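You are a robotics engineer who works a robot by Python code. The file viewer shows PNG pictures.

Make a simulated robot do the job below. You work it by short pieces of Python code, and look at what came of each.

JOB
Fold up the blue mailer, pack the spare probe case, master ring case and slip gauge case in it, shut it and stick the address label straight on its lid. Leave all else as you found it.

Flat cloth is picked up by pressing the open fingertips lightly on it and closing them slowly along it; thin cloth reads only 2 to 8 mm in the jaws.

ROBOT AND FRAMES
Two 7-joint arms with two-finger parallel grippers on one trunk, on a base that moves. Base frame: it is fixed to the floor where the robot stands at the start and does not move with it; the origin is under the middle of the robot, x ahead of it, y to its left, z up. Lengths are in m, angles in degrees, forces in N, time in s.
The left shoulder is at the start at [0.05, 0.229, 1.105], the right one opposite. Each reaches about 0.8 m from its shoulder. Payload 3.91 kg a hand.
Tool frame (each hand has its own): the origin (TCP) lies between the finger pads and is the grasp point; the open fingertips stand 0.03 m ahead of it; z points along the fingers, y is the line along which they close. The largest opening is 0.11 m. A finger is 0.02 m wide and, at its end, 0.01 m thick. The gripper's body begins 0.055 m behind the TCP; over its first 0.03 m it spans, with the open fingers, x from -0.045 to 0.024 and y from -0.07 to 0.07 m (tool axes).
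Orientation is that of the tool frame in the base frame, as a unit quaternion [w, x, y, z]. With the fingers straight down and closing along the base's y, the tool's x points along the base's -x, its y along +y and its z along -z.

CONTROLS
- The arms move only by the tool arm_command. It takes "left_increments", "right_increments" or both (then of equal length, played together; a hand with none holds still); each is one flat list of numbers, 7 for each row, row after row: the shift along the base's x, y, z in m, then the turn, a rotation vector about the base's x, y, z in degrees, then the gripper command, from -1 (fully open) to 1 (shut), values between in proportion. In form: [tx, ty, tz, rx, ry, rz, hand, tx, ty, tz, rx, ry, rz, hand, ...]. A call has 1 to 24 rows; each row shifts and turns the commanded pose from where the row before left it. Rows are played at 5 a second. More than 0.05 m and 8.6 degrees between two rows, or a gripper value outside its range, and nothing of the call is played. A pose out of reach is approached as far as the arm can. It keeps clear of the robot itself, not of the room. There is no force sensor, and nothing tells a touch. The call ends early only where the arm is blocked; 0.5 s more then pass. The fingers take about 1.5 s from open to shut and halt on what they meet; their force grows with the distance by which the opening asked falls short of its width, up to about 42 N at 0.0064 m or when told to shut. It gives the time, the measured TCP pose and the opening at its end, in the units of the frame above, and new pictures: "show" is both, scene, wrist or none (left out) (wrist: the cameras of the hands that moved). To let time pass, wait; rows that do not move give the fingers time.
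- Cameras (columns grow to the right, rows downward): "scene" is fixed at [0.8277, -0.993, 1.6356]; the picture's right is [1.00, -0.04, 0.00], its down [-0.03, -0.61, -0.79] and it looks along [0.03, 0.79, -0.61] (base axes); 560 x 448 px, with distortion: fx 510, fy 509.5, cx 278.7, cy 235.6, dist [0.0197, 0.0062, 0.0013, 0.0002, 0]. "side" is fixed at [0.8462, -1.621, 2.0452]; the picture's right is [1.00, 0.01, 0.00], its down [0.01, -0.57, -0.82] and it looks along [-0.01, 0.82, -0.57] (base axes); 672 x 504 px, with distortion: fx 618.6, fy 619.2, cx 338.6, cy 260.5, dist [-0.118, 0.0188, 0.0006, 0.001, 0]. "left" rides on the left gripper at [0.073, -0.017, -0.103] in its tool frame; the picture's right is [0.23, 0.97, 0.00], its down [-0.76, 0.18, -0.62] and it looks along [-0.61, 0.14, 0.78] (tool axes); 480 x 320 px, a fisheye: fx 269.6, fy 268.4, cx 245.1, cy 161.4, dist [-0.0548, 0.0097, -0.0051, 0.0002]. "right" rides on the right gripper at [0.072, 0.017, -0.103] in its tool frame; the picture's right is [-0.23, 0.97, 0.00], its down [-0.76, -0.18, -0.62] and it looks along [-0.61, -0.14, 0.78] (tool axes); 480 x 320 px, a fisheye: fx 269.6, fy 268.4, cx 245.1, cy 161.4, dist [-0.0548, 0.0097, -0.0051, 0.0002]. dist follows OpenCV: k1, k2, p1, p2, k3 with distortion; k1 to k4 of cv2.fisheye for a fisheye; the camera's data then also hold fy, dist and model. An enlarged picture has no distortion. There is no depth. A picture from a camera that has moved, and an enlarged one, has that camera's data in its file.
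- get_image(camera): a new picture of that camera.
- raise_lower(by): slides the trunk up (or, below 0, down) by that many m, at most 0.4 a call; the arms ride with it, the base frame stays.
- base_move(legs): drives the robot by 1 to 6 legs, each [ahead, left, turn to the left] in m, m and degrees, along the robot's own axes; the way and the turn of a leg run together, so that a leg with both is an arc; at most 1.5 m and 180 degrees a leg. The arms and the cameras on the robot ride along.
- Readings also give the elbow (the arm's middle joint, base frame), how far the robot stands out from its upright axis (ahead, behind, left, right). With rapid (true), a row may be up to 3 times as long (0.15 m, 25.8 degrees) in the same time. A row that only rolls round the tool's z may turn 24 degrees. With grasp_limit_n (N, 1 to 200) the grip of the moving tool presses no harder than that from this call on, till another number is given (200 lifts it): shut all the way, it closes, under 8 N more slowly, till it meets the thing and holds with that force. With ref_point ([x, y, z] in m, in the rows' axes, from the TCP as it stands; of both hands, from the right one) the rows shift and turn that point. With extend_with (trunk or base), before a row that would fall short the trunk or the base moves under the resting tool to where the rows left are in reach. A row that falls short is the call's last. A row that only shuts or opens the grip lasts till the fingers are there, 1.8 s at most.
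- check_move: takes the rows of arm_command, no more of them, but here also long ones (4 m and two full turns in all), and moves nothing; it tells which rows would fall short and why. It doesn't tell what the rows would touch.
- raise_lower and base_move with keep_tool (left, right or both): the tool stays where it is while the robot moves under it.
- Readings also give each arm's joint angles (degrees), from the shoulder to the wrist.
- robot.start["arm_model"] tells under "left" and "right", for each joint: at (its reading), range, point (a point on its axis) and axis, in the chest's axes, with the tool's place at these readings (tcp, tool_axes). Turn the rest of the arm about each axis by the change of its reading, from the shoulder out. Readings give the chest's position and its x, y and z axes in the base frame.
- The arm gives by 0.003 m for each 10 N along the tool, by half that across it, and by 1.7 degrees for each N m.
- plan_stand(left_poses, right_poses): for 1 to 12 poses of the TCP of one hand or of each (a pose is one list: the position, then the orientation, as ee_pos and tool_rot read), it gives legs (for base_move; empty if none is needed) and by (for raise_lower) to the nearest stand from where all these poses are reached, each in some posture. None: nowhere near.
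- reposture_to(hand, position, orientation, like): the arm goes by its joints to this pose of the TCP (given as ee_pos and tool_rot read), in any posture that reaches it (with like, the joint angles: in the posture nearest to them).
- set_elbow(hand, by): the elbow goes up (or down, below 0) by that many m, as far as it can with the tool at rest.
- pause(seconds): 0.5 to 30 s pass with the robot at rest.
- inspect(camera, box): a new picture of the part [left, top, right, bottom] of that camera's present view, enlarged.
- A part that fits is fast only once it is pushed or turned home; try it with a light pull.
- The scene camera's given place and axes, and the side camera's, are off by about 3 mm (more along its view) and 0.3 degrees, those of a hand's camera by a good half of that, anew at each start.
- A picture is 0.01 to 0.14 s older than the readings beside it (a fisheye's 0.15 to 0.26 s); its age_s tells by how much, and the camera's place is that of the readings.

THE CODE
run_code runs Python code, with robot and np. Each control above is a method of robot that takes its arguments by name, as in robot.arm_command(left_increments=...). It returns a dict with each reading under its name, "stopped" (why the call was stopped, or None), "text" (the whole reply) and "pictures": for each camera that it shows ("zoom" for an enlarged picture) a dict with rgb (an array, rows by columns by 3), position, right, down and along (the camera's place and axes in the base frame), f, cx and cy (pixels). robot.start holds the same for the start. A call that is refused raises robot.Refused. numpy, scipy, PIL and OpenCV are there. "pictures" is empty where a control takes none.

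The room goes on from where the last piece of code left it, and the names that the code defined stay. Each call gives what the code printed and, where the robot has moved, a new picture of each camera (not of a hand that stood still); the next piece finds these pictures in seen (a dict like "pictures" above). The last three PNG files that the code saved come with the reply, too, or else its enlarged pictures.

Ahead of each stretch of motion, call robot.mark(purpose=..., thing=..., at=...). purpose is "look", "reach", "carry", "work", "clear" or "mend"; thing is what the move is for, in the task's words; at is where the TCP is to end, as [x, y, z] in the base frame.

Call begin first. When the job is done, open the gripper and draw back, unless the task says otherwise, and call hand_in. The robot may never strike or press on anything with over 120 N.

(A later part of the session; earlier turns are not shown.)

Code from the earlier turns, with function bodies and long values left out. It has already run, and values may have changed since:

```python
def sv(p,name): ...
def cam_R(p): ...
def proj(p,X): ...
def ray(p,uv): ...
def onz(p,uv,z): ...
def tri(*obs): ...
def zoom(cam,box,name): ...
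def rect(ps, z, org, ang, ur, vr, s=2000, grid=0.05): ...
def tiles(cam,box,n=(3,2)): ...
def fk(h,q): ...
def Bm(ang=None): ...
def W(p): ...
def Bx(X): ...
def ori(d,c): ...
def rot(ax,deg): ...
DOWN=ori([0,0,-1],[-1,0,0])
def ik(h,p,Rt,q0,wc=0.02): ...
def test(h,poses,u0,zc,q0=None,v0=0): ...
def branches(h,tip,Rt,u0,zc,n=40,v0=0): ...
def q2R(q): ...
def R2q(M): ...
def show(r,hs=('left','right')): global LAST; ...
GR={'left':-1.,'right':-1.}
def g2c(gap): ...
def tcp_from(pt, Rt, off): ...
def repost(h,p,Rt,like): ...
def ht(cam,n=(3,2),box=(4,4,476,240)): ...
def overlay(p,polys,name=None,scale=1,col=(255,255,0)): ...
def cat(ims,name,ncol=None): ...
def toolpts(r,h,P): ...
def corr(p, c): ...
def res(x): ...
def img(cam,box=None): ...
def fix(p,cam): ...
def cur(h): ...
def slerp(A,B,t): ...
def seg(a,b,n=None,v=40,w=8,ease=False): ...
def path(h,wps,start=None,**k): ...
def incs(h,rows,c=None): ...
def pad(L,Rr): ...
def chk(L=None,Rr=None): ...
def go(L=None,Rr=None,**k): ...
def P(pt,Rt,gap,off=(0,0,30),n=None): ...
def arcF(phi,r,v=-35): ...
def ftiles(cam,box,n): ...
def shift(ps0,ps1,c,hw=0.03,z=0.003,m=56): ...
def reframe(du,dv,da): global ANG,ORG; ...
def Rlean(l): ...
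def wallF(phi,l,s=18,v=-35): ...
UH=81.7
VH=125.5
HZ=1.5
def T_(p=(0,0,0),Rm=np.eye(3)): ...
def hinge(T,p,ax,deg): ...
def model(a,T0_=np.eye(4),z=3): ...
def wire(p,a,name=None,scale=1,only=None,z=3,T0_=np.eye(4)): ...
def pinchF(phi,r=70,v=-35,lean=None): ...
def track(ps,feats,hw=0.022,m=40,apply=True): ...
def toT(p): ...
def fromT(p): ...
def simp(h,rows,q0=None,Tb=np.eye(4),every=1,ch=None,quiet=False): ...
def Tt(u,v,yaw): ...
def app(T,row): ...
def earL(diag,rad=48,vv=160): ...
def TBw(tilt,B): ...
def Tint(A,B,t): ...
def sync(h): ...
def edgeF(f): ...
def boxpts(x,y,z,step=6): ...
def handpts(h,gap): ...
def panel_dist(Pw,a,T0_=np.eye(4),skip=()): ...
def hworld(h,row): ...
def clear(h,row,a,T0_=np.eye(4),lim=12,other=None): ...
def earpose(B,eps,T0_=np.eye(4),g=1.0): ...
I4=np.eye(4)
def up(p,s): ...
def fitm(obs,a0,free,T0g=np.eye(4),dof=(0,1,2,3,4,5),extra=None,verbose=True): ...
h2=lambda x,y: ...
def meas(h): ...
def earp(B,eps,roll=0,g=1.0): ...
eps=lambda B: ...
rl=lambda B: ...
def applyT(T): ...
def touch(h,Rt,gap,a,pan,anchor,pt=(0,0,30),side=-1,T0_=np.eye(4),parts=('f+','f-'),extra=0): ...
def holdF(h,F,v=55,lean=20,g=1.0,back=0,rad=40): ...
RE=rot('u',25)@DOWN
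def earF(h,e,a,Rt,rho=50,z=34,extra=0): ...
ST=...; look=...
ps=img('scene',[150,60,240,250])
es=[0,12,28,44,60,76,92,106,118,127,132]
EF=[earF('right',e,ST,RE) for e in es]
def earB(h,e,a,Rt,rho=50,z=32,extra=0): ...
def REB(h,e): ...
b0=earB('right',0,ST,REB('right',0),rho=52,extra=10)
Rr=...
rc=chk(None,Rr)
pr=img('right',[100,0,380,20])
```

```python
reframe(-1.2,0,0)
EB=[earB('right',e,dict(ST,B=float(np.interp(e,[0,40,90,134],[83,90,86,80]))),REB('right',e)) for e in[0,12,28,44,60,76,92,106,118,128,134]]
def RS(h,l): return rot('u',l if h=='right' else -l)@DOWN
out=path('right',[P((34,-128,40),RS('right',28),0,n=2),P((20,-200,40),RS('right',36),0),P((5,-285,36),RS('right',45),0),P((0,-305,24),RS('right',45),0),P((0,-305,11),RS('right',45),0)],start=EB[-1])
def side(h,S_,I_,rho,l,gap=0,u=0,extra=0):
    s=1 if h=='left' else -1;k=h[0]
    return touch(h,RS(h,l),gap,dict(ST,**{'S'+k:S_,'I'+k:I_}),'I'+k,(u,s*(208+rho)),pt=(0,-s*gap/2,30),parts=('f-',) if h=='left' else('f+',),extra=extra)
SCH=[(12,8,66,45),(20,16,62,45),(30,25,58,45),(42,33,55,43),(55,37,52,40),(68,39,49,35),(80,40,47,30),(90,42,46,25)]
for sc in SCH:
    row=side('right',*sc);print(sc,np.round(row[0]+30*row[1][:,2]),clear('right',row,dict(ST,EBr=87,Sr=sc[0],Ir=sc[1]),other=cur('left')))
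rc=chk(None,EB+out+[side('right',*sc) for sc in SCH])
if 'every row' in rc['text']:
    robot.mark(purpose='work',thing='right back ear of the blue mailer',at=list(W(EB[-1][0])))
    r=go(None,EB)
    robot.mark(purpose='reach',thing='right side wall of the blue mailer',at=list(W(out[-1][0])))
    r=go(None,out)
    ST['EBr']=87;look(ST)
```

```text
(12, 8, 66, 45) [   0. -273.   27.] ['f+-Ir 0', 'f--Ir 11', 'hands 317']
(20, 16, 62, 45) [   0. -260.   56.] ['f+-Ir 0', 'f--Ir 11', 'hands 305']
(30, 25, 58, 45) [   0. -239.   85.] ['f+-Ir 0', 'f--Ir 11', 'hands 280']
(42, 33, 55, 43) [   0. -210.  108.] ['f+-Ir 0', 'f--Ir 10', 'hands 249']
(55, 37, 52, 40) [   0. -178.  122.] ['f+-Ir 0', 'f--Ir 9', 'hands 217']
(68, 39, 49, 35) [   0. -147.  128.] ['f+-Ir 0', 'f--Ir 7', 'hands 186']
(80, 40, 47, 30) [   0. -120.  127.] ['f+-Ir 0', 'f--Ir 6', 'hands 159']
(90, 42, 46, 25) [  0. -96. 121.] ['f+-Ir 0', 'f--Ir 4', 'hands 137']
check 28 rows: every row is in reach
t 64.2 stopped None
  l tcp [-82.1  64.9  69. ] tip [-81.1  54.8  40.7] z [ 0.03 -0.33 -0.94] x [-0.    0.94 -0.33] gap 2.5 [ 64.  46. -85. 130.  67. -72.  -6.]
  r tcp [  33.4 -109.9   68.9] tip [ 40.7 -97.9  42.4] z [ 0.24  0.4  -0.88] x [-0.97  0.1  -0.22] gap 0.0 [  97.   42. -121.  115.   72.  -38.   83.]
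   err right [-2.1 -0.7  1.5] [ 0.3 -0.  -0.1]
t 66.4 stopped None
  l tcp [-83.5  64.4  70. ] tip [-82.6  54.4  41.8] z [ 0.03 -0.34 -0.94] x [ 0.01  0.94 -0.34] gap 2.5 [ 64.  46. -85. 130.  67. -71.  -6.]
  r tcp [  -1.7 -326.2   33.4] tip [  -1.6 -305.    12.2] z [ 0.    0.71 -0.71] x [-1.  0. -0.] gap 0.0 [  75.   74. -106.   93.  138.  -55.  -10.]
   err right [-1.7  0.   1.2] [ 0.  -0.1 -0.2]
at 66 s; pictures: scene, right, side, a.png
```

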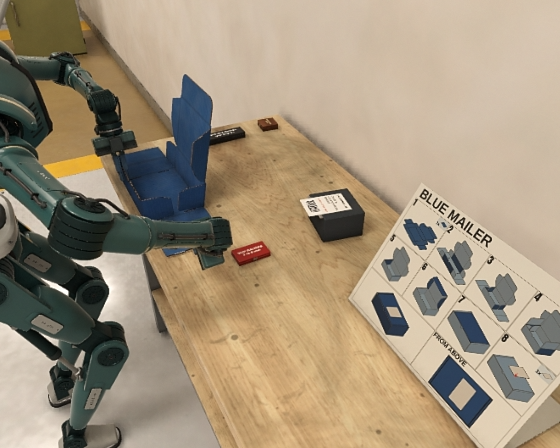

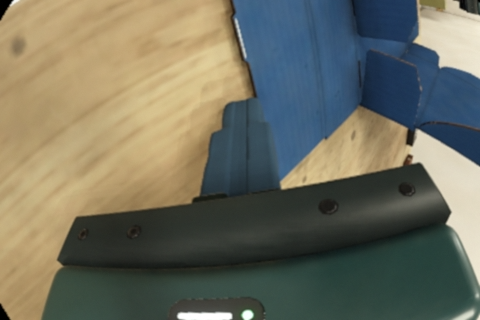

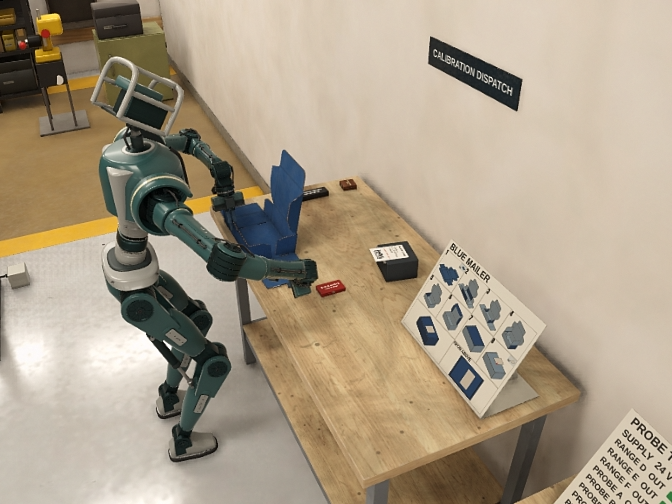

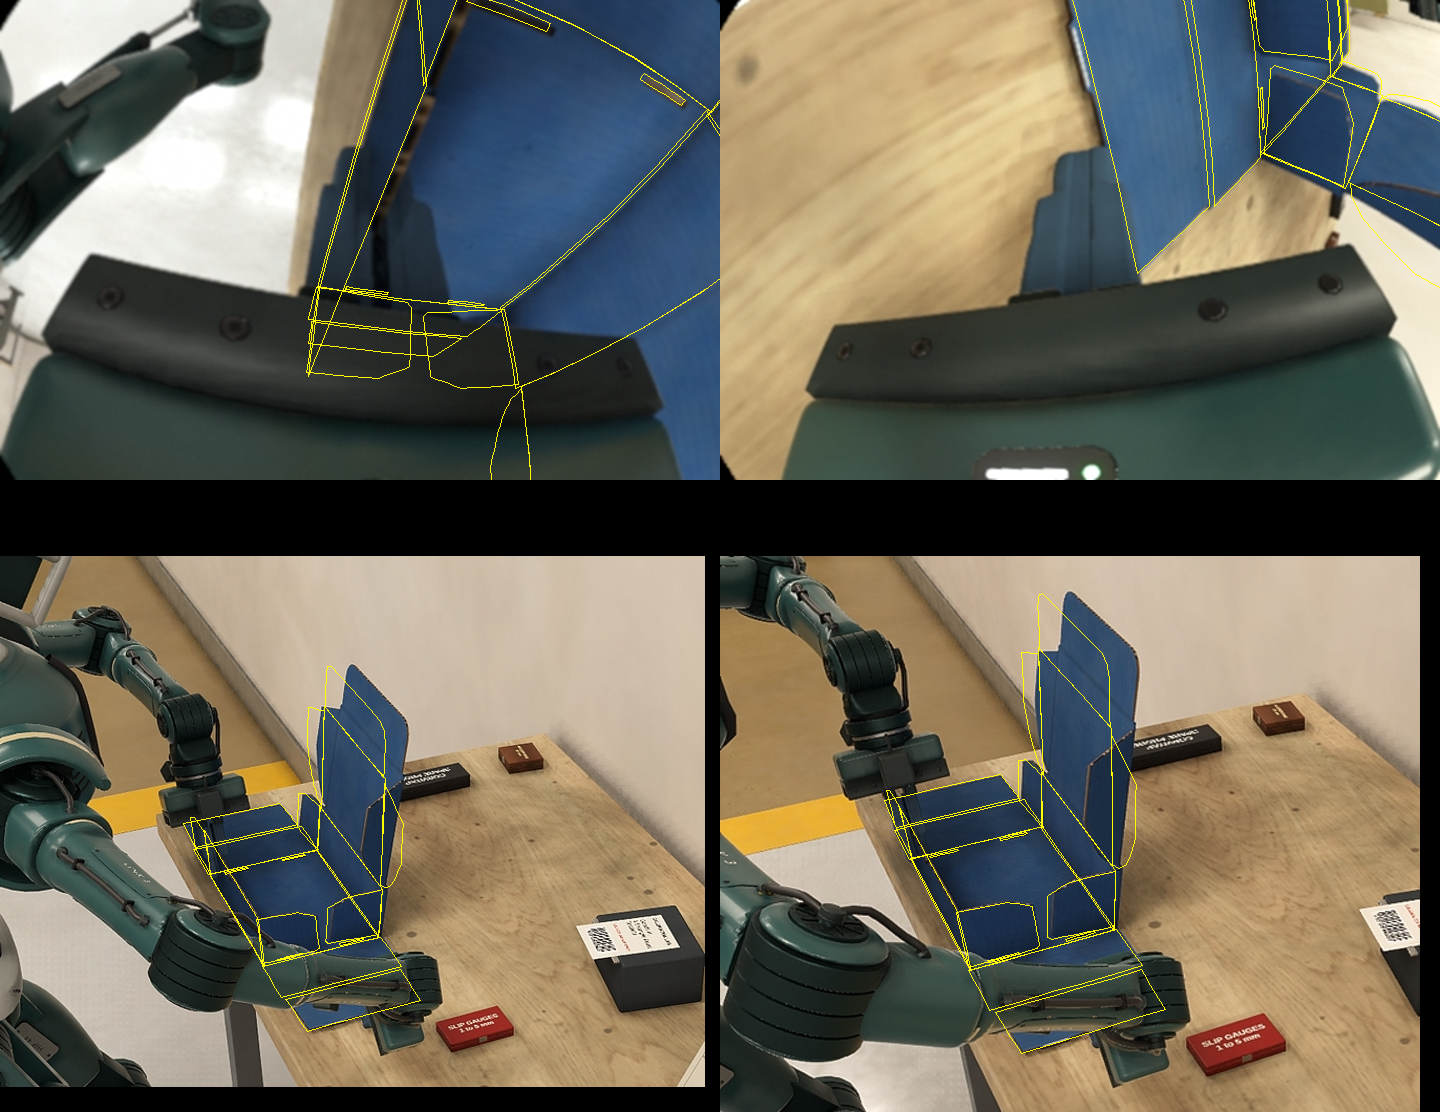

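```python
pa=img('scene',[120,60,250,230]);pb=img('right',[330,0,478,170])
up(pa,2.4).save('a.png');up(pb,2).save('b.png')
```

```text
at 66 s; pictures: a.png, b.png
```

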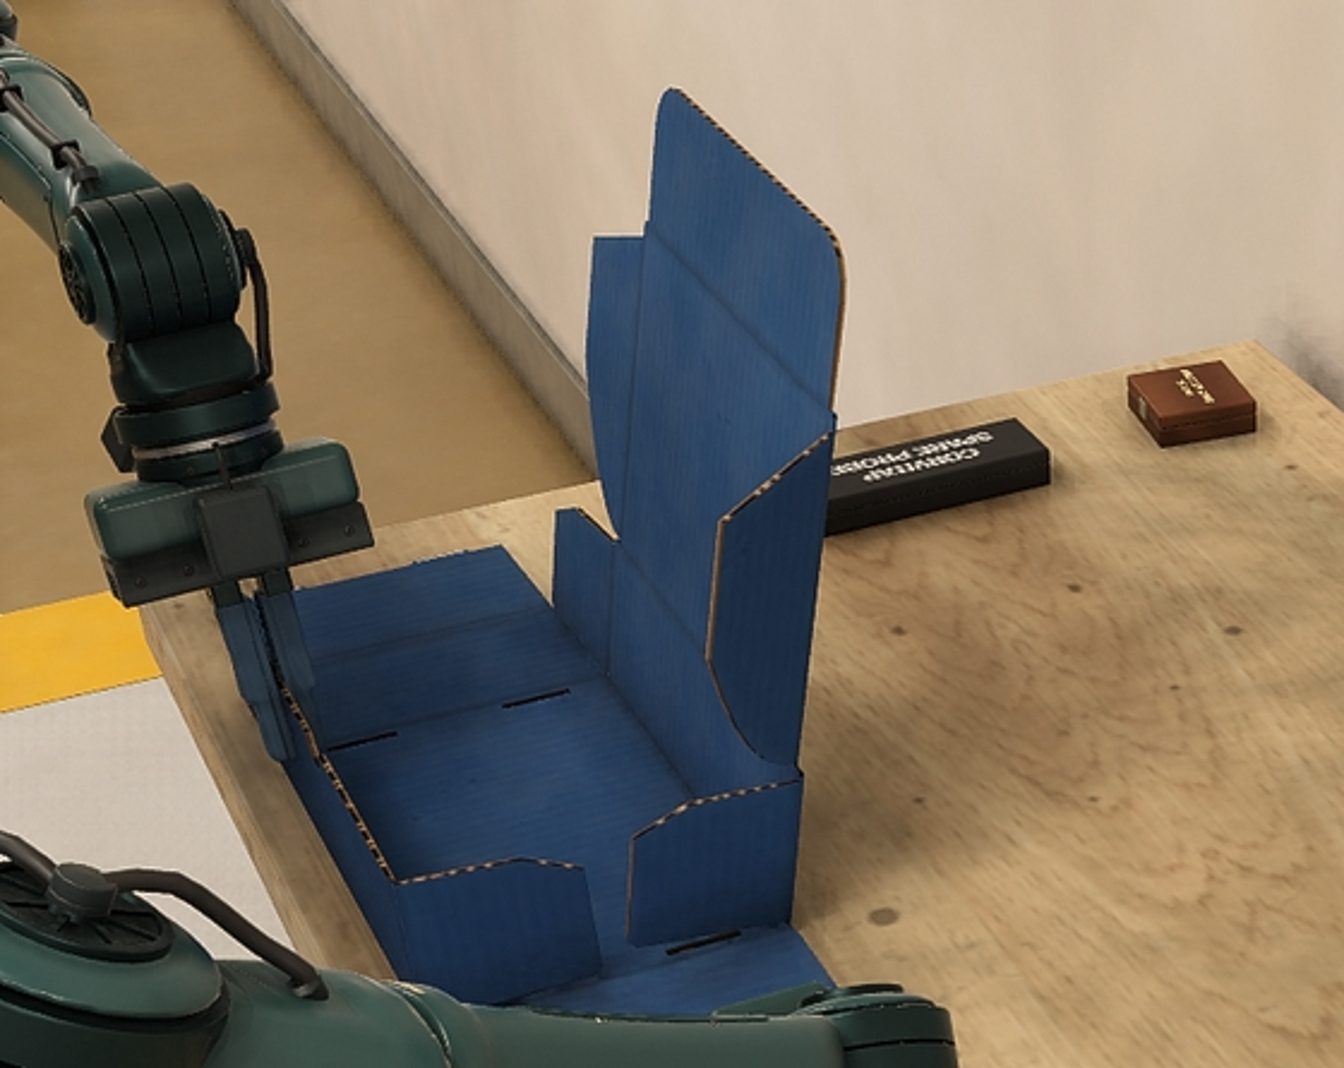

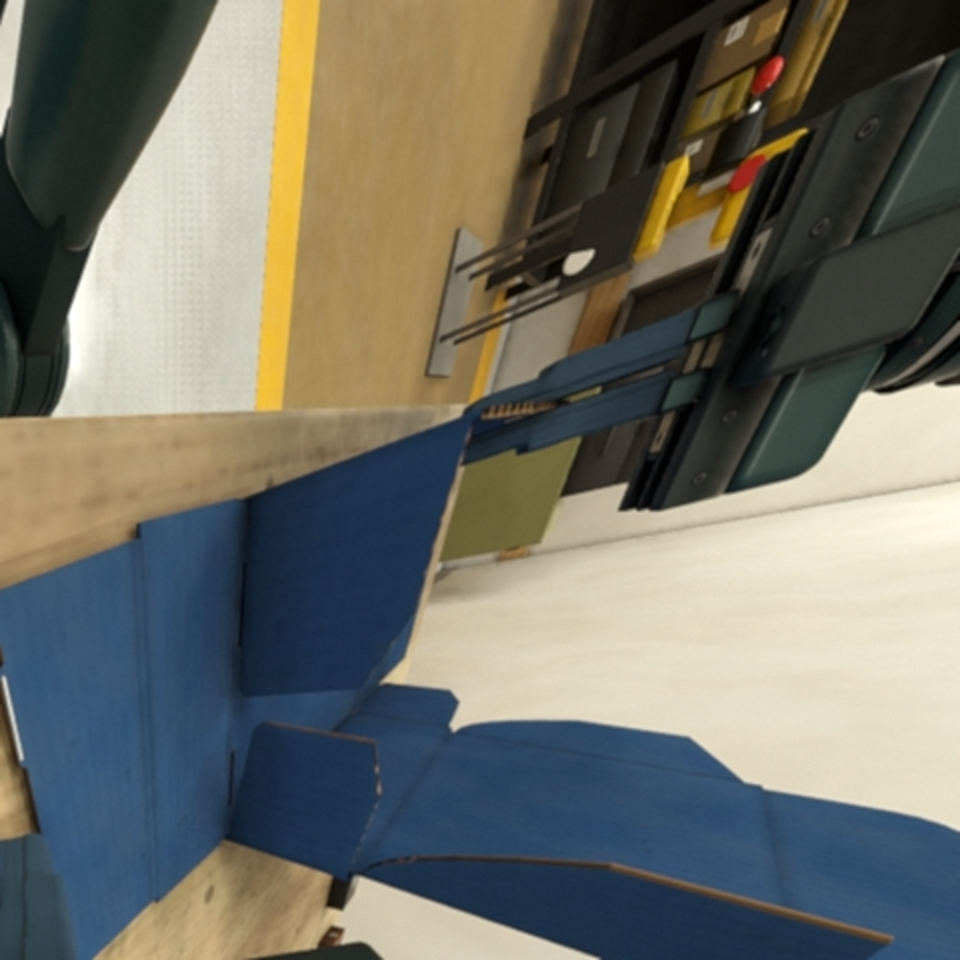

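```python
hs=lambda s:(lambda x,y:((x+.5)/s-.5,(y+.5)/s-.5))
h24=hs(2.4)
obs=[(pa,'L',(316,115,3),h24(646,222)),(pa,'L',(316,-115,3),h24(832,414)),(pa,'Dl',(286,181,3),h24(595,238)),(pa,'Dr',(286,-181,1.5),h24(722,520)),(pa,'Dr',(226,-181,1.5),h24(709,661)),(pa,'Il',(76,282,3),h24(502,545)),
(pa,'EBl',(139,200,3),h24(556,511)),(pa,'EBr',(139,-200,1.5),h24(632,838)),(pa,'EFr',(-139,-200,1.5),h24(584,869)),(pa,'F',(-156.7,-123,1.5),h24(396,882)),(pa,'B',(157,-123,1.5),h24(802,774)),
(pa,'base',(26.5,-119.5,3),h24(668,951)),(pa,'base',(60,-119.5,3),h24(740,933)),(pa,'base',(26.5,119.5,3),h24(503,707)),(pa,'base',(60,119.5,3),h24(569,691)),(pa,'base',(-26.5,119.5,3),h24(397,734)),
(pb,'Dr',(286,-181,1.5),h2(890,940)),(pb,'Dr',(226,-181,1.5),h2(612,865)),(pb,'Dl',(286,181,3),h2(690,737)),(pb,'EBr',(139,-200,1.5),h2(374,742)),(pb,'Sr',(-83,-201.5,3),h2(140,523)),(pb,'Sr',(83,-201.5,3),h2(157,901))]
Tf,af=fitm(obs,dict(ST,Dr=80),['F','B','L','EBl','EBr','EFr','Dr','Dl'],dof=(0,1,5))
```

```text
pos [ 1.7 -0.5  0. ] rot [0.   0.   0.42] {'F': 88.0, 'B': 80.2, 'L': -2.4, 'EBl': 1.7, 'EFr': 87.9, 'EBr': 85.7, 'Dr': 62.4, 'Dl': -0.9} res [1.2 4.3 0.7 2.7 0.9 1.8 1.7 0.9 0.5 1.1 1.7 1.3 0.6 1.  1.2 1.3 0.9 1.1
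 1.1 2.  3.7 4.3]
at 66 s; pictures: none, as the robot has not moved
```

```python
reframe(1.0,-0.3,0.3);ST=dict(af)
def flap(h,a,dg=45,g=1.0,back=0,uu=258,vv=146,cam=-1):
    s=1 if h=='left' else -1;l=np.radians(dg);d=np.array([-np.sin(l),-s*np.cos(l),0])
    return app(model(a)['D'+h[0]][0],(np.array([uu,s*vv,HZ])-(30+back)*d,ori(d,[cam,0,0]),g))
def stt(D): return dict(ST,Dr=D,B=float(np.interp(D,[-40,10,62],[87,86,ST['B']])),L=float(np.interp(D,[-40,10,62],[14,8,ST['L']])))
Ds=[62,30,0,-20,-40]
for dg in(35,48):
    rows=[flap('right',stt(62),dg,back=55,g=g2c(44))]+[flap('right',stt(D),dg) for D in Ds]
    print(dg);simp('right',rows)
    for D,row in zip([62]+Ds,rows): print(np.round(row[0]),clear('right',row,stt(D),lim=20,other=cur('left')))
```

```text
35
  0 e 0 0 [ 91.  63. -85. 133.  65. -59.  52.] elbow [-197. -508.  355.]
  1 e 0 0 [ 85.  56. -88. 126.  57. -56.  53.] elbow [-165. -487.  337.]
  2 e 0 0 [ 71.  66. -76. 117.  97. -38. -16.] elbow [-215. -515.  309.]
  3 e 0 0 [ 64.  57. -64.  99. 122. -61. -66.] elbow [-185. -491.  278.]
  4 e 0 0 [ 68.  46. -64.  83. 124. -81. -83.] elbow [-139. -453.  276.]
  5 e 0 0 [ 76.  35. -69.  68. 123. -98. -98.] elbow [ -95. -404.  293.]
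[  39. -162.  241.] ['hands 207']
[  71. -141.  202.] ['f+-Dr 0', 'f--Dr 0', 'hands 180']
[  67. -163.  196.] ['f+-Dr 0', 'f--Dr 0', 'hands 218']
[  76. -171.  194.] ['f+-Dr 0', 'f--Dr 0', 'hands 224']
[  88. -167.  196.] ['f+-Dr 0', 'f--Dr 0', 'hands 227']
[  98. -158.  200.] ['f+-Dr 0', 'f--Dr 0', 'hands 223']
48
  0 e 0 0 [104.  55. -94. 122.  84. -65.  44.] elbow [-165. -483.  399.]
  1 e 0 0 [ 98.  50. -96. 118.  77. -60.  46.] elbow [-141. -466.  379.]
  2 e 0 0 [ 88.  60. -89. 115.  96. -49.  -8.] elbow [-182. -500.  347.]
  3 e 0 0 [ 81.  56. -80. 102. 115. -62. -55.] elbow [-167. -488.  325.]
  4 e 0 0 [ 81.  48. -78.  89. 119. -76. -76.] elbow [-134. -458.  322.]
  5 e 0 0 [ 84.  39. -79.  78. 119. -89. -93.] elbow [-100. -420.  330.]
[  53. -156.  253.] ['hands 212']
[  76. -139.  206.] ['f+-Dr 0', 'f--Dr 0', 'hands 185']
[  69. -159.  201.] ['f+-Dr 0', 'f--Dr 0', 'hands 217']
[  75. -166.  199.] ['f+-Dr 0', 'f--Dr 0', 'hands 222']
[  86. -163.  201.] ['f+-Dr 0', 'f--Dr 0', 'hands 225']
[  94. -154.  204.] ['f+-Dr 0', 'f--Dr 0', 'hands 221']
at 66 s; pictures: none, as the robot has not moved
```

```python
DGF=35
pre=flap('right',stt(62),DGF,back=55,g=g2c(46));c=cur('right')
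Rr=path('right',[(np.array([0,-280,130.]),slerp(c[1],pre[1],0.4),g2c(46)),pre,flap('right',stt(62),DGF,back=20,g=g2c(40))+(1,),flap('right',stt(62),DGF,g=g2c(20))+(1,),flap('right',stt(62),DGF)+(1,)])
R2=[flap('right',stt(D),DGF) for D in(58,51,43,35,27,19,11,3,-5,-13,-20)]
print([clear('right',row,ST,lim=10) for row in Rr])
rc=chk(None,Rr+R2+[flap('right',stt(-40),DGF)])
if 'every row' in rc['text']:
    robot.mark(purpose='mend',thing='right dust flap of the blue mailer',at=list(W(R2[-1][0])))
    r=go(None,Rr);r=go(None,R2)
    look(stt(-20),sb=(70,50,300,280))
```

```text
[[], [], [], [], [], [], [], [], [], ['f+-Dr 8', 'f--Dr 9'], ['f+-Dr 0', 'f--Dr 0']]
check 23 rows: every row is in reach
t 69.5 stopped None
  l tcp [-84.1  65.4  69.9] tip [-83.3  55.4  41.6] z [ 0.03 -0.33 -0.94] x [ 0.01  0.94 -0.33] gap 2.5 [ 64.  46. -85. 131.  68. -72.  -6.]
  r tcp [  71.  -141.8  203.6] tip [  88.7 -130.5  182.2] z [ 0.59  0.38 -0.71] x [-0.67 -0.27 -0.69] gap 1.9 [ 95.  56. -98. 126.  58. -52.  57.]
   err right [-0.4 -0.7  2. ] [-0.4 -0.1 -0.3]
t 72.2 stopped None
  l tcp [-83.6  65.3  69.7] tip [-82.6  55.3  41.4] z [ 0.03 -0.33 -0.94] x [ 0.01  0.94 -0.33] gap 2.5 [ 65.  46. -85. 131.  68. -72.  -6.]
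  r tcp [  85.4 -166.4  198.3] tip [  79.3 -143.4  180. ] z [-0.2   0.77 -0.61] x [ 0.3  -0.54 -0.78] gap 1.9 [ 84.  49. -86.  83. 137. -75. -88.]
   err right [-2.7  0.8  1.9] [-0.3  0.7  0.1]
at 72 s; pictures: scene, right, side, a.png
```

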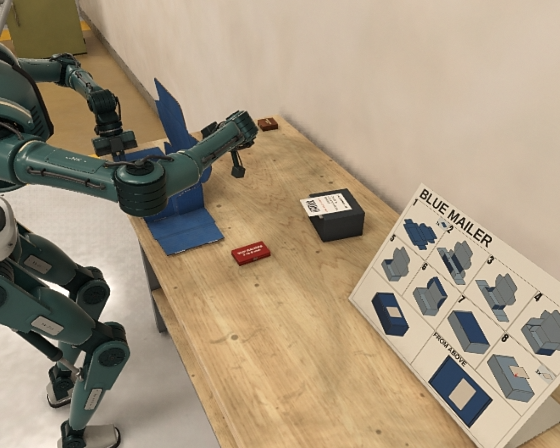

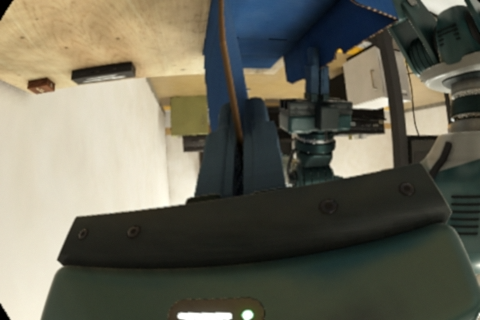

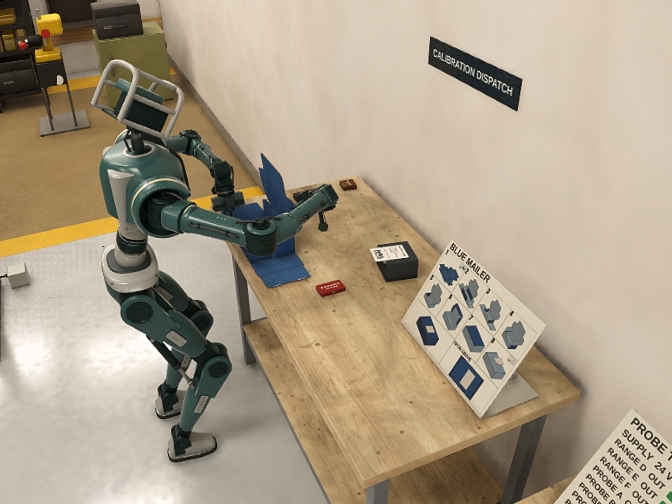

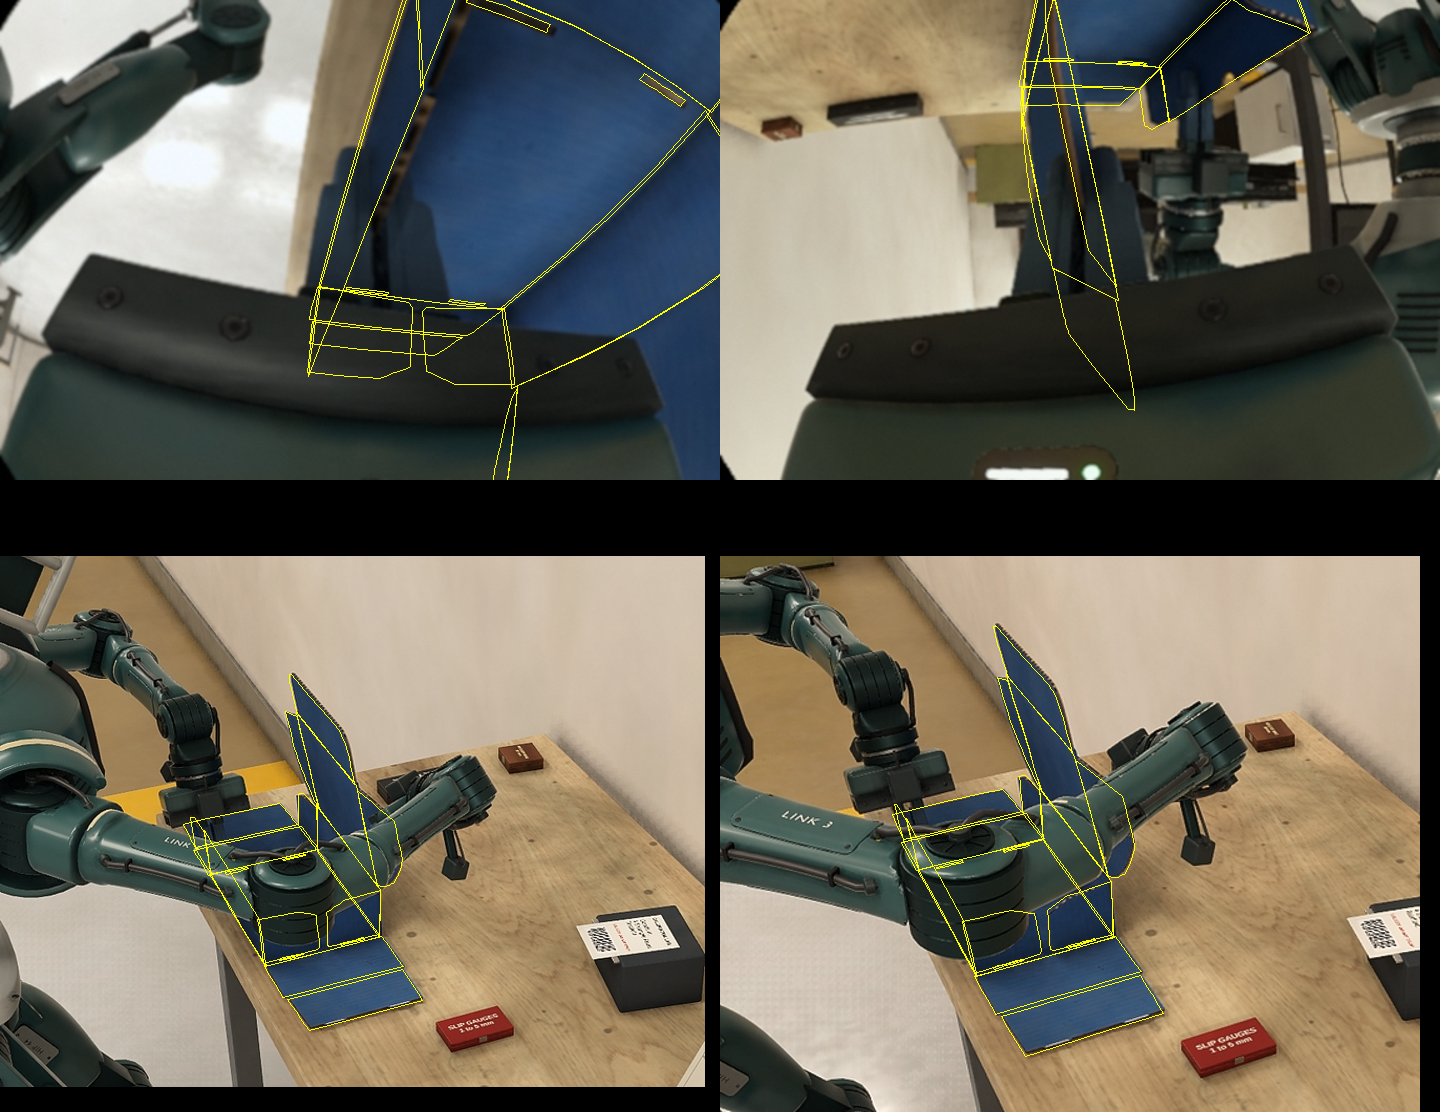

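```python
R2=[flap('right',stt(D),DGF) for D in(-27,-34,-39,-42)]
for t in(0.12,0.3,0.48,0.66,0.84,1.0):
    R2.append(flap('right',dict(ST,Dr=-42+44*t,B=87-5*t,L=14-12*t),DGF))
a0=dict(ST,Dr=3,B=81,L=0)
R2+=[flap('right',a0,DGF,g=g2c(30)),flap('right',a0,DGF,g=g2c(44),back=18),flap('right',a0,DGF,g=g2c(44),back=55)]
sc0=P((0,-305,11),RS('right',45),0)
R3=path('right',[(np.array([45,-290,140.]),slerp(R2[-1][1],sc0[1],0.6),1.0),P((3,-307,45),RS('right',45),0),P((0,-305,11),RS('right',45),0,n=2)],start=R2[-1])
print([clear('right',row,a0,lim=10) for row in R3])
rc=chk(None,R2+R3)
if 'every row' in rc['text']:
    r=go(None,R2)
    robot.mark(purpose='reach',thing='right side wall of the blue mailer',at=list(W(R3[-1][0])))
    r=go(None,R3)
    ST['Dr']=0;look(ST,sb=(70,50,300,280))
```

```text
[[], [], [], [], [], [], [], [], [], [], [], [], [], ['f--table 3']]
check 27 rows: every row is in reach
t 75.3 stopped None
  l tcp [-84.3  65.1  69.5] tip [-83.4  55.   41.3] z [ 0.03 -0.34 -0.94] x [ 0.01  0.94 -0.34] gap 2.5 [ 64.  46. -84. 131.  68. -72.  -6.]
  r tcp [ 109.7 -215.8  225.3] tip [ 108.4 -191.3  208. ] z [-0.04  0.82 -0.58] x [-0.16 -0.57 -0.8 ] gap 43.6 [ 87.  55. -88.  82. 141. -72. -66.]
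   err right [-2.  -0.3  0.7] [-0.1  0.  -0.3]
t 78.4 stopped None
  l tcp [-84.   65.2  69.5] tip [-83.1  55.1  41.3] z [ 0.03 -0.34 -0.94] x [ 0.01  0.94 -0.34] gap 2.5 [ 64.  46. -85. 130.  67. -71.  -6.]
  r tcp [  -1.2 -325.7   32.9] tip [  -1.3 -304.5   11.7] z [-0.    0.71 -0.71] x [-1. -0.  0.] gap 0.0 [  72.   73. -102.   92.  136.  -57.   -9.]
   err right [-1.2  0.5  0.7] [0.1 0.1 0. ]
at 78 s; pictures: scene, right, side, a.png
```

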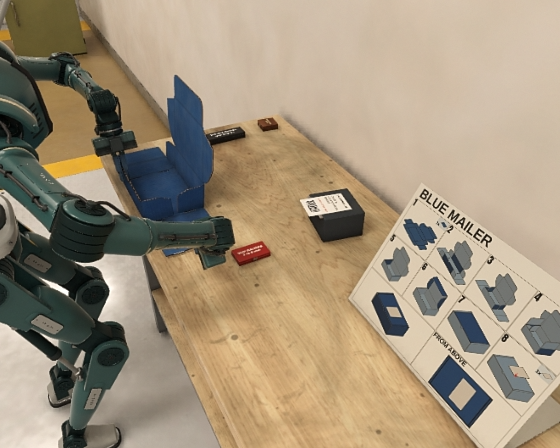

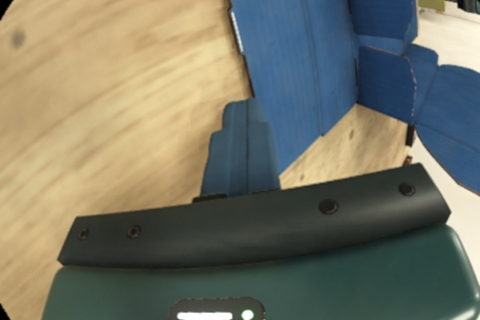

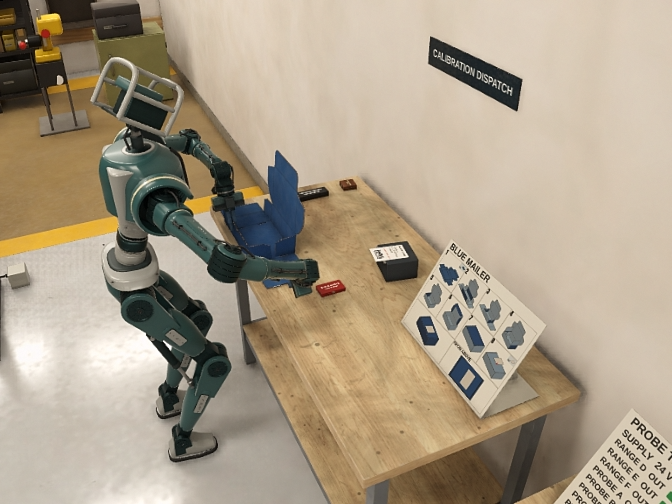

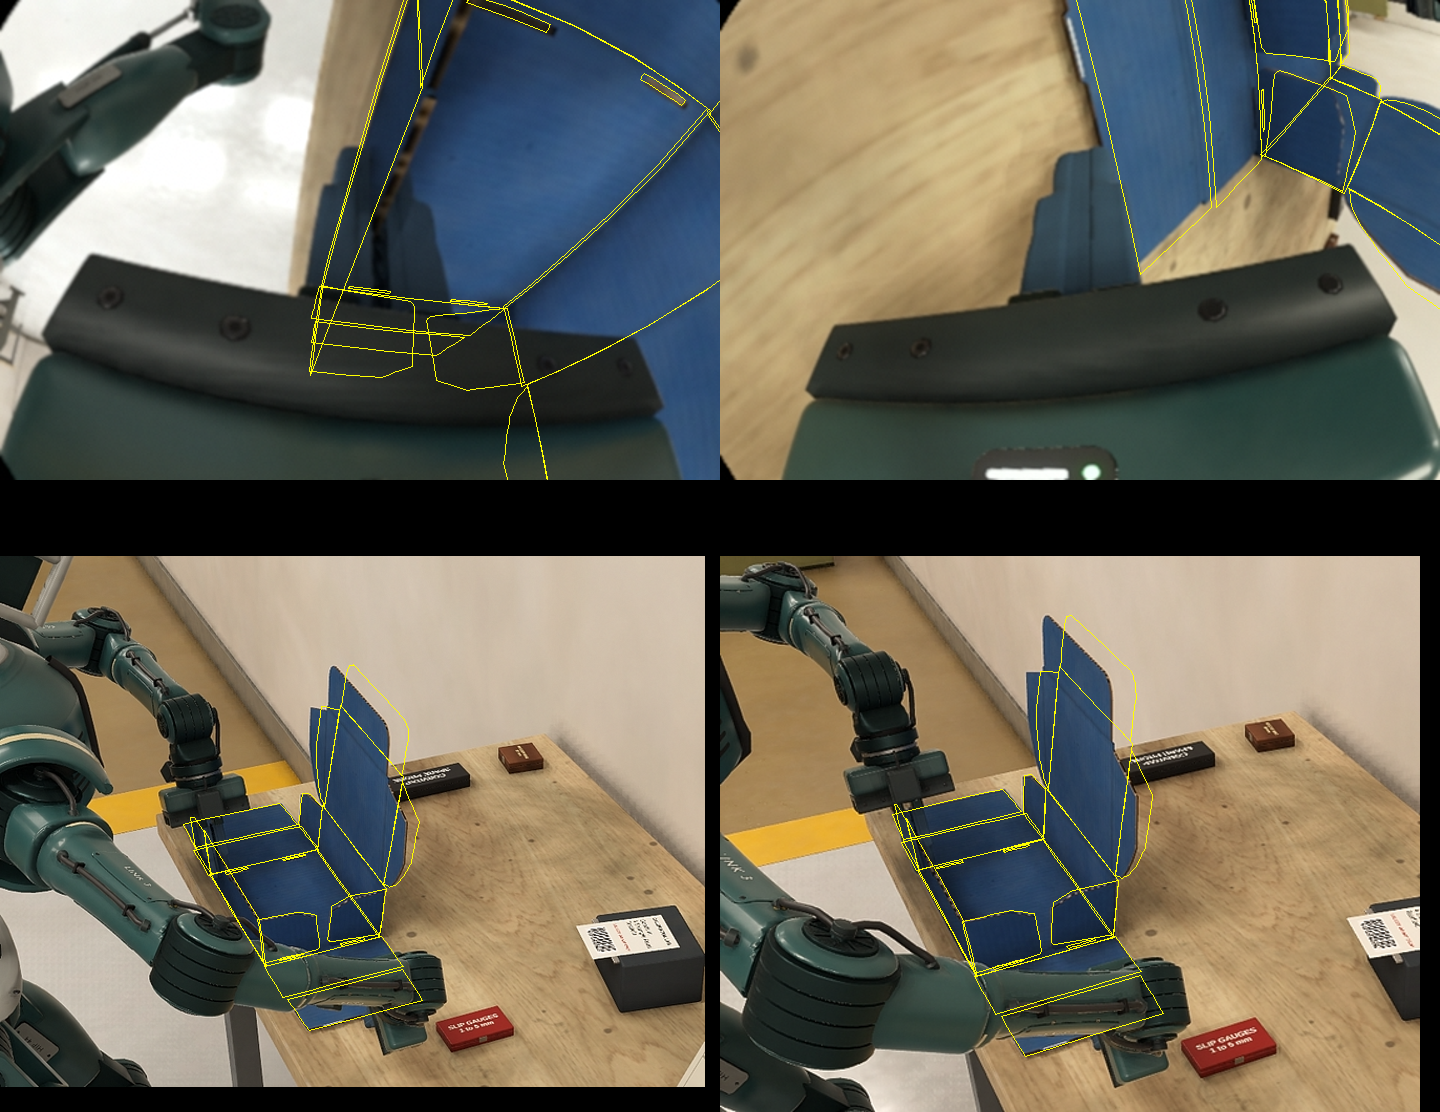

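```python
reframe(-1.0,-0.5,-0.2);ST.update(B=84,L=1)
hL=cur('left')
def rolled(row,a,s=1): return app(hinge(I4,(0,s*VH,0),'u',-s*a),row)
Lr=[rolled(hL,a) for a in(2,4.5,6.5,6.5,6.5,6.5,5,2.5,0.8,0)]
Rr=[cur('right')]*3+[P((0,-298,11),RS('right',45),0),P((0,-283,11),RS('right',45),0),P((0,-272,17),RS('right',45),0),P((0,-267,36),RS('right',45),0)]
Rr+=path('right',[side('right',*sc) for sc in SCH[1:]],start=Rr[-1],v=22)
print(len(Rr));rc=chk(Lr,Rr)
if 'every row' in rc['text']:
    robot.mark(purpose='work',thing='right side wall of the blue mailer',at=list(W(Rr[-1][0])))
    r=go(Lr,Rr)
    ST.update(Sr=90,Ir=42,EFr=90,EBr=90);look(ST,sb=(70,50,300,280))
```

```text
20
check 20 rows: every row is in reach
t 82.8 stopped None
  l tcp [-82.4  67.8  68.1] tip [-81.5  57.2  40.1] z [ 0.03 -0.35 -0.93] x [ 0.    0.94 -0.35] gap 2.5 [ 63.  47. -85. 130.  67. -70.  -7.]
  r tcp [  -1.  -108.4  149.9] tip [ -0.8 -95.8 122.7] z [ 0.01  0.42 -0.91] x [-1.    0.01 -0.01] gap 0.0 [  97.   47. -105.  117.  101.  -57.   65.]
   err left [-0.3  1.6 -1.6] [-0.7 -0.2  0.6]
   err right [-1.   0.7  1.3] [-0.1 -0.3 -0.3]
at 83 s; pictures: scene, right, side, a.png
```

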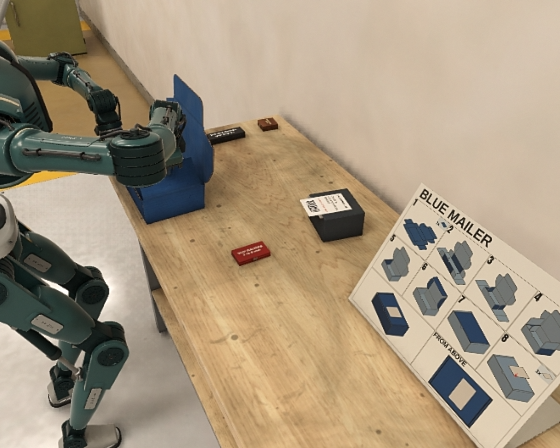

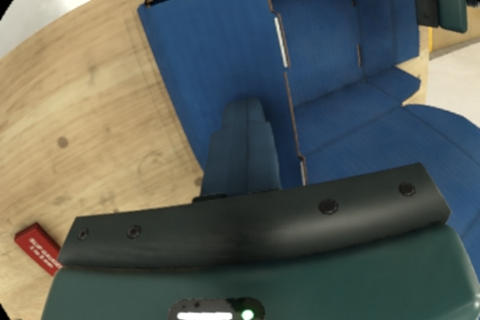

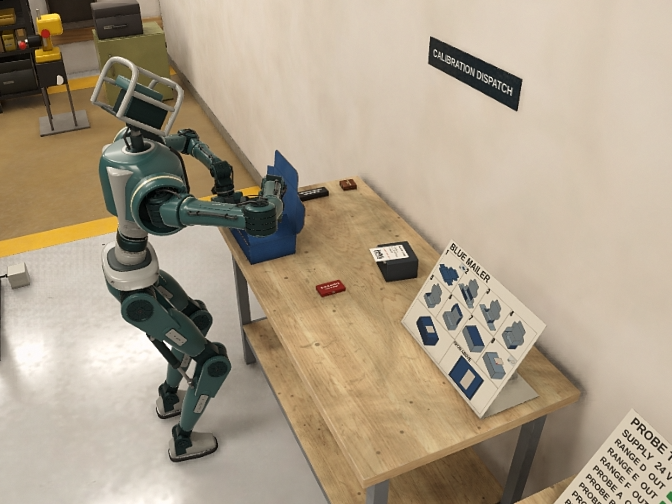

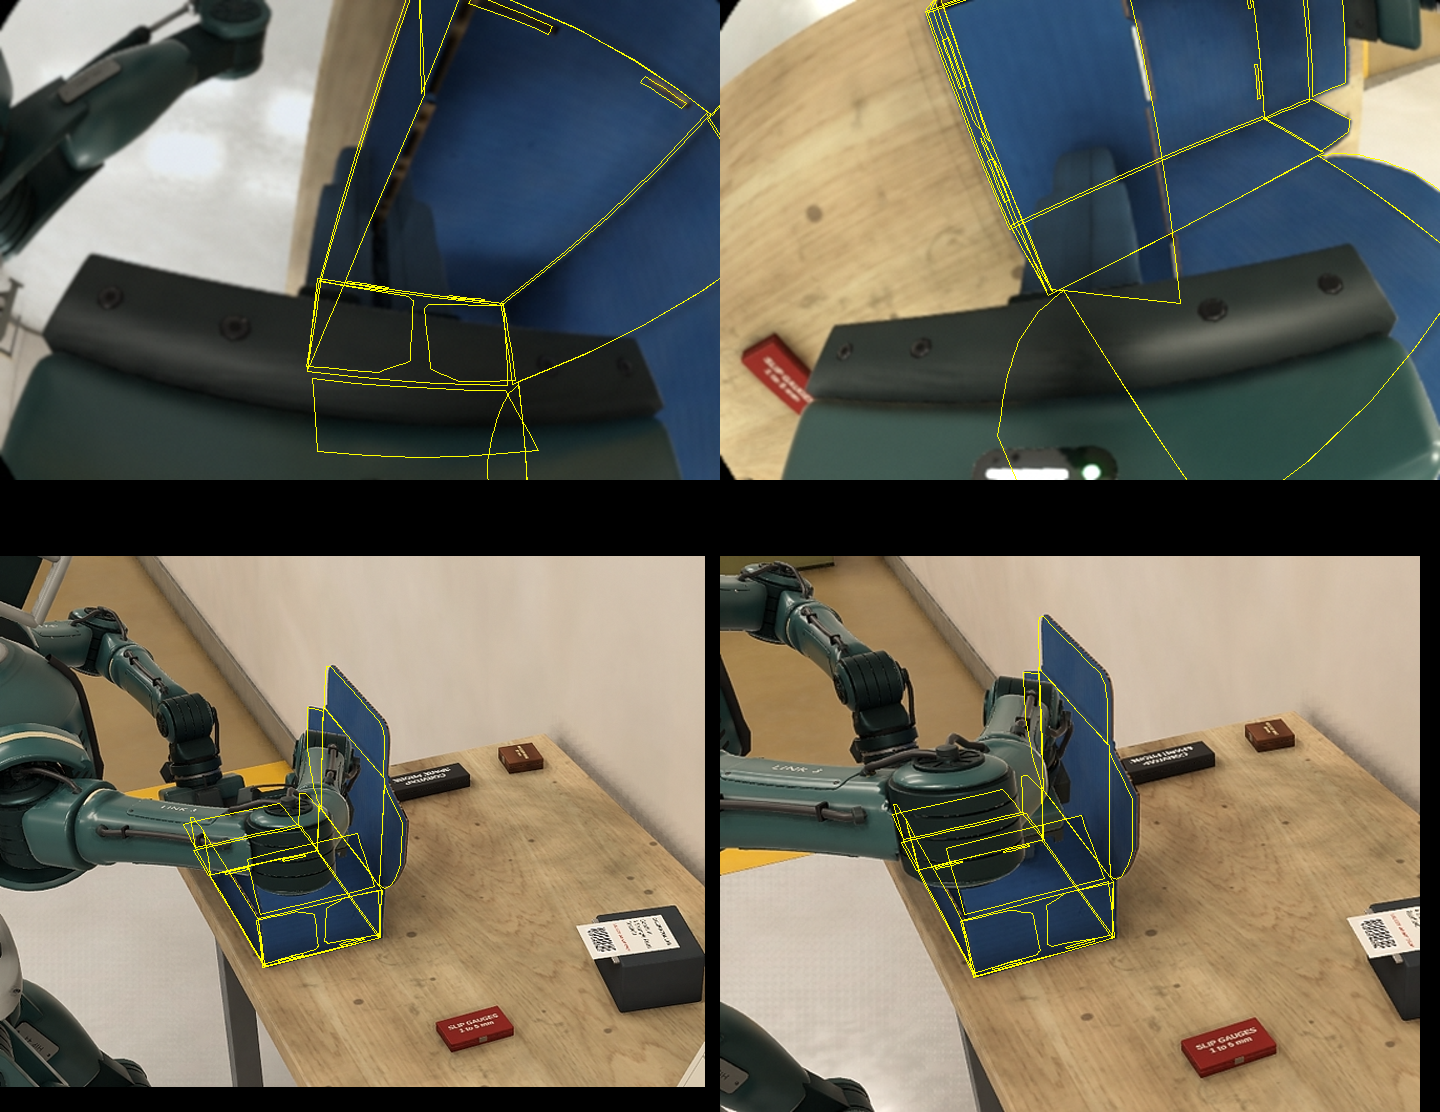

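```python
def rollrow(h,I_,rho,l,gap=None,marg=0,u=0):
    s=1 if h=='left' else -1
    row=side(h,90,I_,rho,l,gap=gap if gap is not None else 30,u=u)
    if gap is None:
        vA=row[0][1]-s*15;vB=s*(VH+1.5+marg);gap=abs(vB-vA)
        row=(np.array([row[0][0],(vA+vB)/2,row[0][2]]),row[1],g2c(gap))
    return row
ROLL=[(52,46,19,14),(62,47,13,28),(71,48,8,42),(79,49,4,56),(86,50,1,65),(93,50,0,65),(102,51,0,None,5),(112,52,0,None,3),(122,53,0,None,1),(132,54,0,None,0.5),(141,55,0,None,0),(150,56,0,None,0)]
Rr=[rollrow('right',*x) for x in ROLL]
for x,row in zip(ROLL,Rr): print(x[0],np.round(row[0]),round((1-row[2])*55),clear('right',row,dict(ST,Ir=x[0]),lim=8,other=cur('left')))
rc=chk(None,Rr)
if 'every row' in rc['text']:
    robot.mark(purpose='work',thing='right inner wall of the blue mailer',at=list(W(Rr[-1][0])))
    r=go(None,Rr)
    ST.update(Ir=150);look(ST,sb=(70,50,300,280))
    sv(img('right',[130,0,380,200]),'b.png')
```

```text
52 [   0. -106.  141.] 14 ['f+-Ir 0', 'f--Ir 8', 'hands 126']
62 [   0. -103.  135.] 28 ['f+-Ir 0', 'hands 113']
71 [   0. -102.  128.] 42 ['f+-Ir 0', 'hands 104']
79 [   0. -104.  123.] 56 ['f+-Ir 0', 'hands 98']
86 [   0. -104.  117.] 65 ['f+-Ir 0', 'hands 93']
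93 [   0. -103.  111.] 65 ['f+-Ir 0', 'hands 88']
102 [   0. -101.  102.] 62 ['f+-Ir 0', 'f--Sr 5', 'hands 84']
112 [   0. -101.   93.] 59 ['f+-Ir 0', 'f--EFr 6', 'f--EBr 6', 'f--Sr 3', 'hands 82']
122 [   0. -101.   84.] 54 ['f+-Ir 0', 'f--EFr 4', 'f--EBr 4', 'f--Sr 1', 'f--Ir 7', 'hands 82']
132 [   0. -103.   75.] 49 ['f+-Ir 0', 'f--EFr 3', 'f--EBr 3', 'f--Sr 0', 'f--Ir 7', 'hands 83']
141 [   0. -105.   68.] 43 ['f+-Ir 0', 'f--EFr 3', 'f--EBr 3', 'f--Sr 0', 'f--Ir 6', 'hands 86']
150 [   0. -108.   61.] 37 ['f+-Ir 0', 'f--EFr 3', 'f--EBr 3', 'f--Sr 0', 'f--Ir 7', 'hands 88']
check 12 rows: every row is in reach
t: 85.3
left_ee_pos: [0.4421, 0.2884, 0.8872]
left_tool_rot: [0.161, 0.527, 0.831, -0.081]
left_finger_gap: 0.0025
left_joint angles: [63.6, 46.5, -83.8, 130.9, 68.2, -70.9, -6.8]
left_elbow: [0.2295, 0.5912, 1.0643]
right_ee_pos: [0.5881, 0.1722, 0.9269]
right_tool_rot: [0.009, -0.219, 0.975, -0.025]
right_finger_gap: 0.043
right_joint angles: [101.6, 27.2, -112.1, 109.7, 93.5, -73.9, 79.6]
right_elbow: [0.6344, -0.0995, 1.2131]
right joints allow a turn about the tool's z of: [90.0, -250.0]
trunk travel left (down, up): [-0.385, 0.118]
robot x, y, heading: [0.1848, 0.0853, 25.2]
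stands out: [0.445, 0.295, 0.502, 0.42]
chest position: [0.188, 0.0833, 1.1628]
chest axes: [[0.9065, 0.4223, 0.0008], [-0.4223, 0.9065, -0.0002], [-0.0008, -0.0002, 1.0]]
stopped in row 11 (right hand): the arm was blocked; the commanded pose is now the measured one
t 85.3 stopped stopped in row 11 (right hand): the arm was blocked; the commanded pose is now the measured one
  l tcp [-80.4  65.7  67.7] tip [-79.4  55.2  39.6] z [ 0.03 -0.35 -0.94] x [ 0.01  0.94 -0.35] gap 2.5 [ 64.  46. -84. 131.  68. -71.  -7.]
  r tcp [   1.8 -101.8  107.4] tip [   2.  -103.4   77.4] z [ 0.01 -0.05 -1.  ] x [-1.    0.   -0.01] gap 43.0 [ 102.   27. -112.  110.   94.  -74.   80.]
Traceback (most recent call last):
  File "code57", line 15, in <module>
    r=go(None,Rr)
  File "code16", line 38, in go
    print(r['text']);show(r);raise RuntimeError('stopped')
                             ^^^^^^^^^^^^^^^^^^^^^^^^^^^^^
RuntimeError: stopped
at 85 s; pictures: scene, right, side
```

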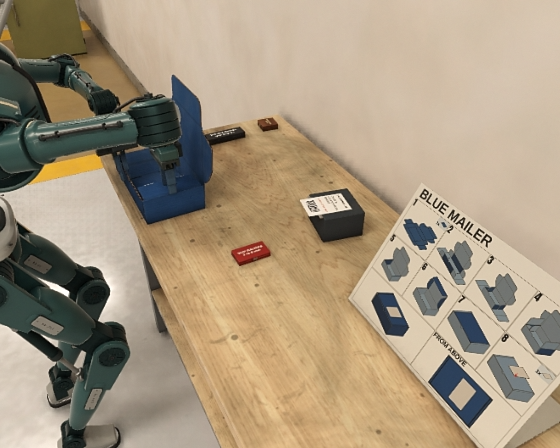

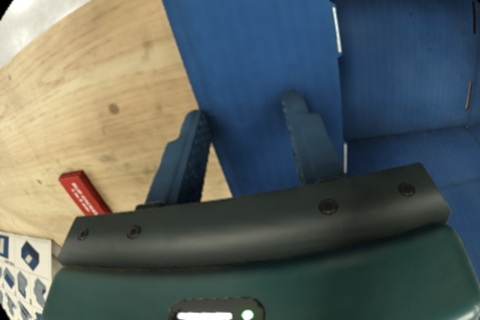

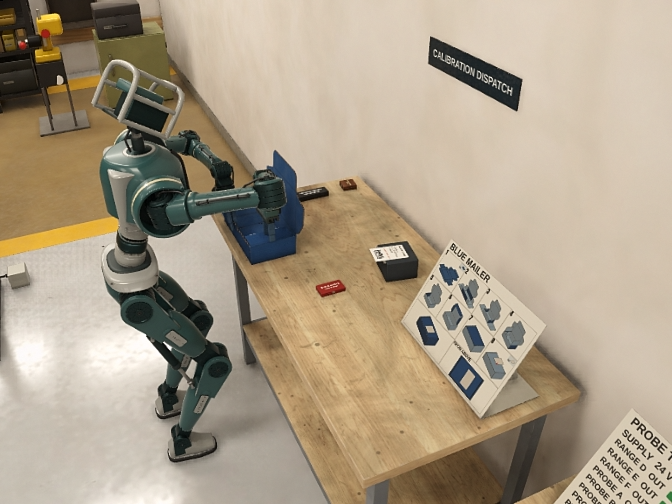

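```python
sync('right');GR['right']=g2c(43)
ST.update(Ir=94)
pa=img('scene',[115,150,225,235]);pb=img('right',[120,0,400,120]);pc=img('side',[220,200,310,275])
up(pa,2.2).save('a.png');up(pb,2.2).save('b.png');up(pc,1.8).save('c.png')
```

```text
at 85 s; pictures: a.png, b.png, c.png
```

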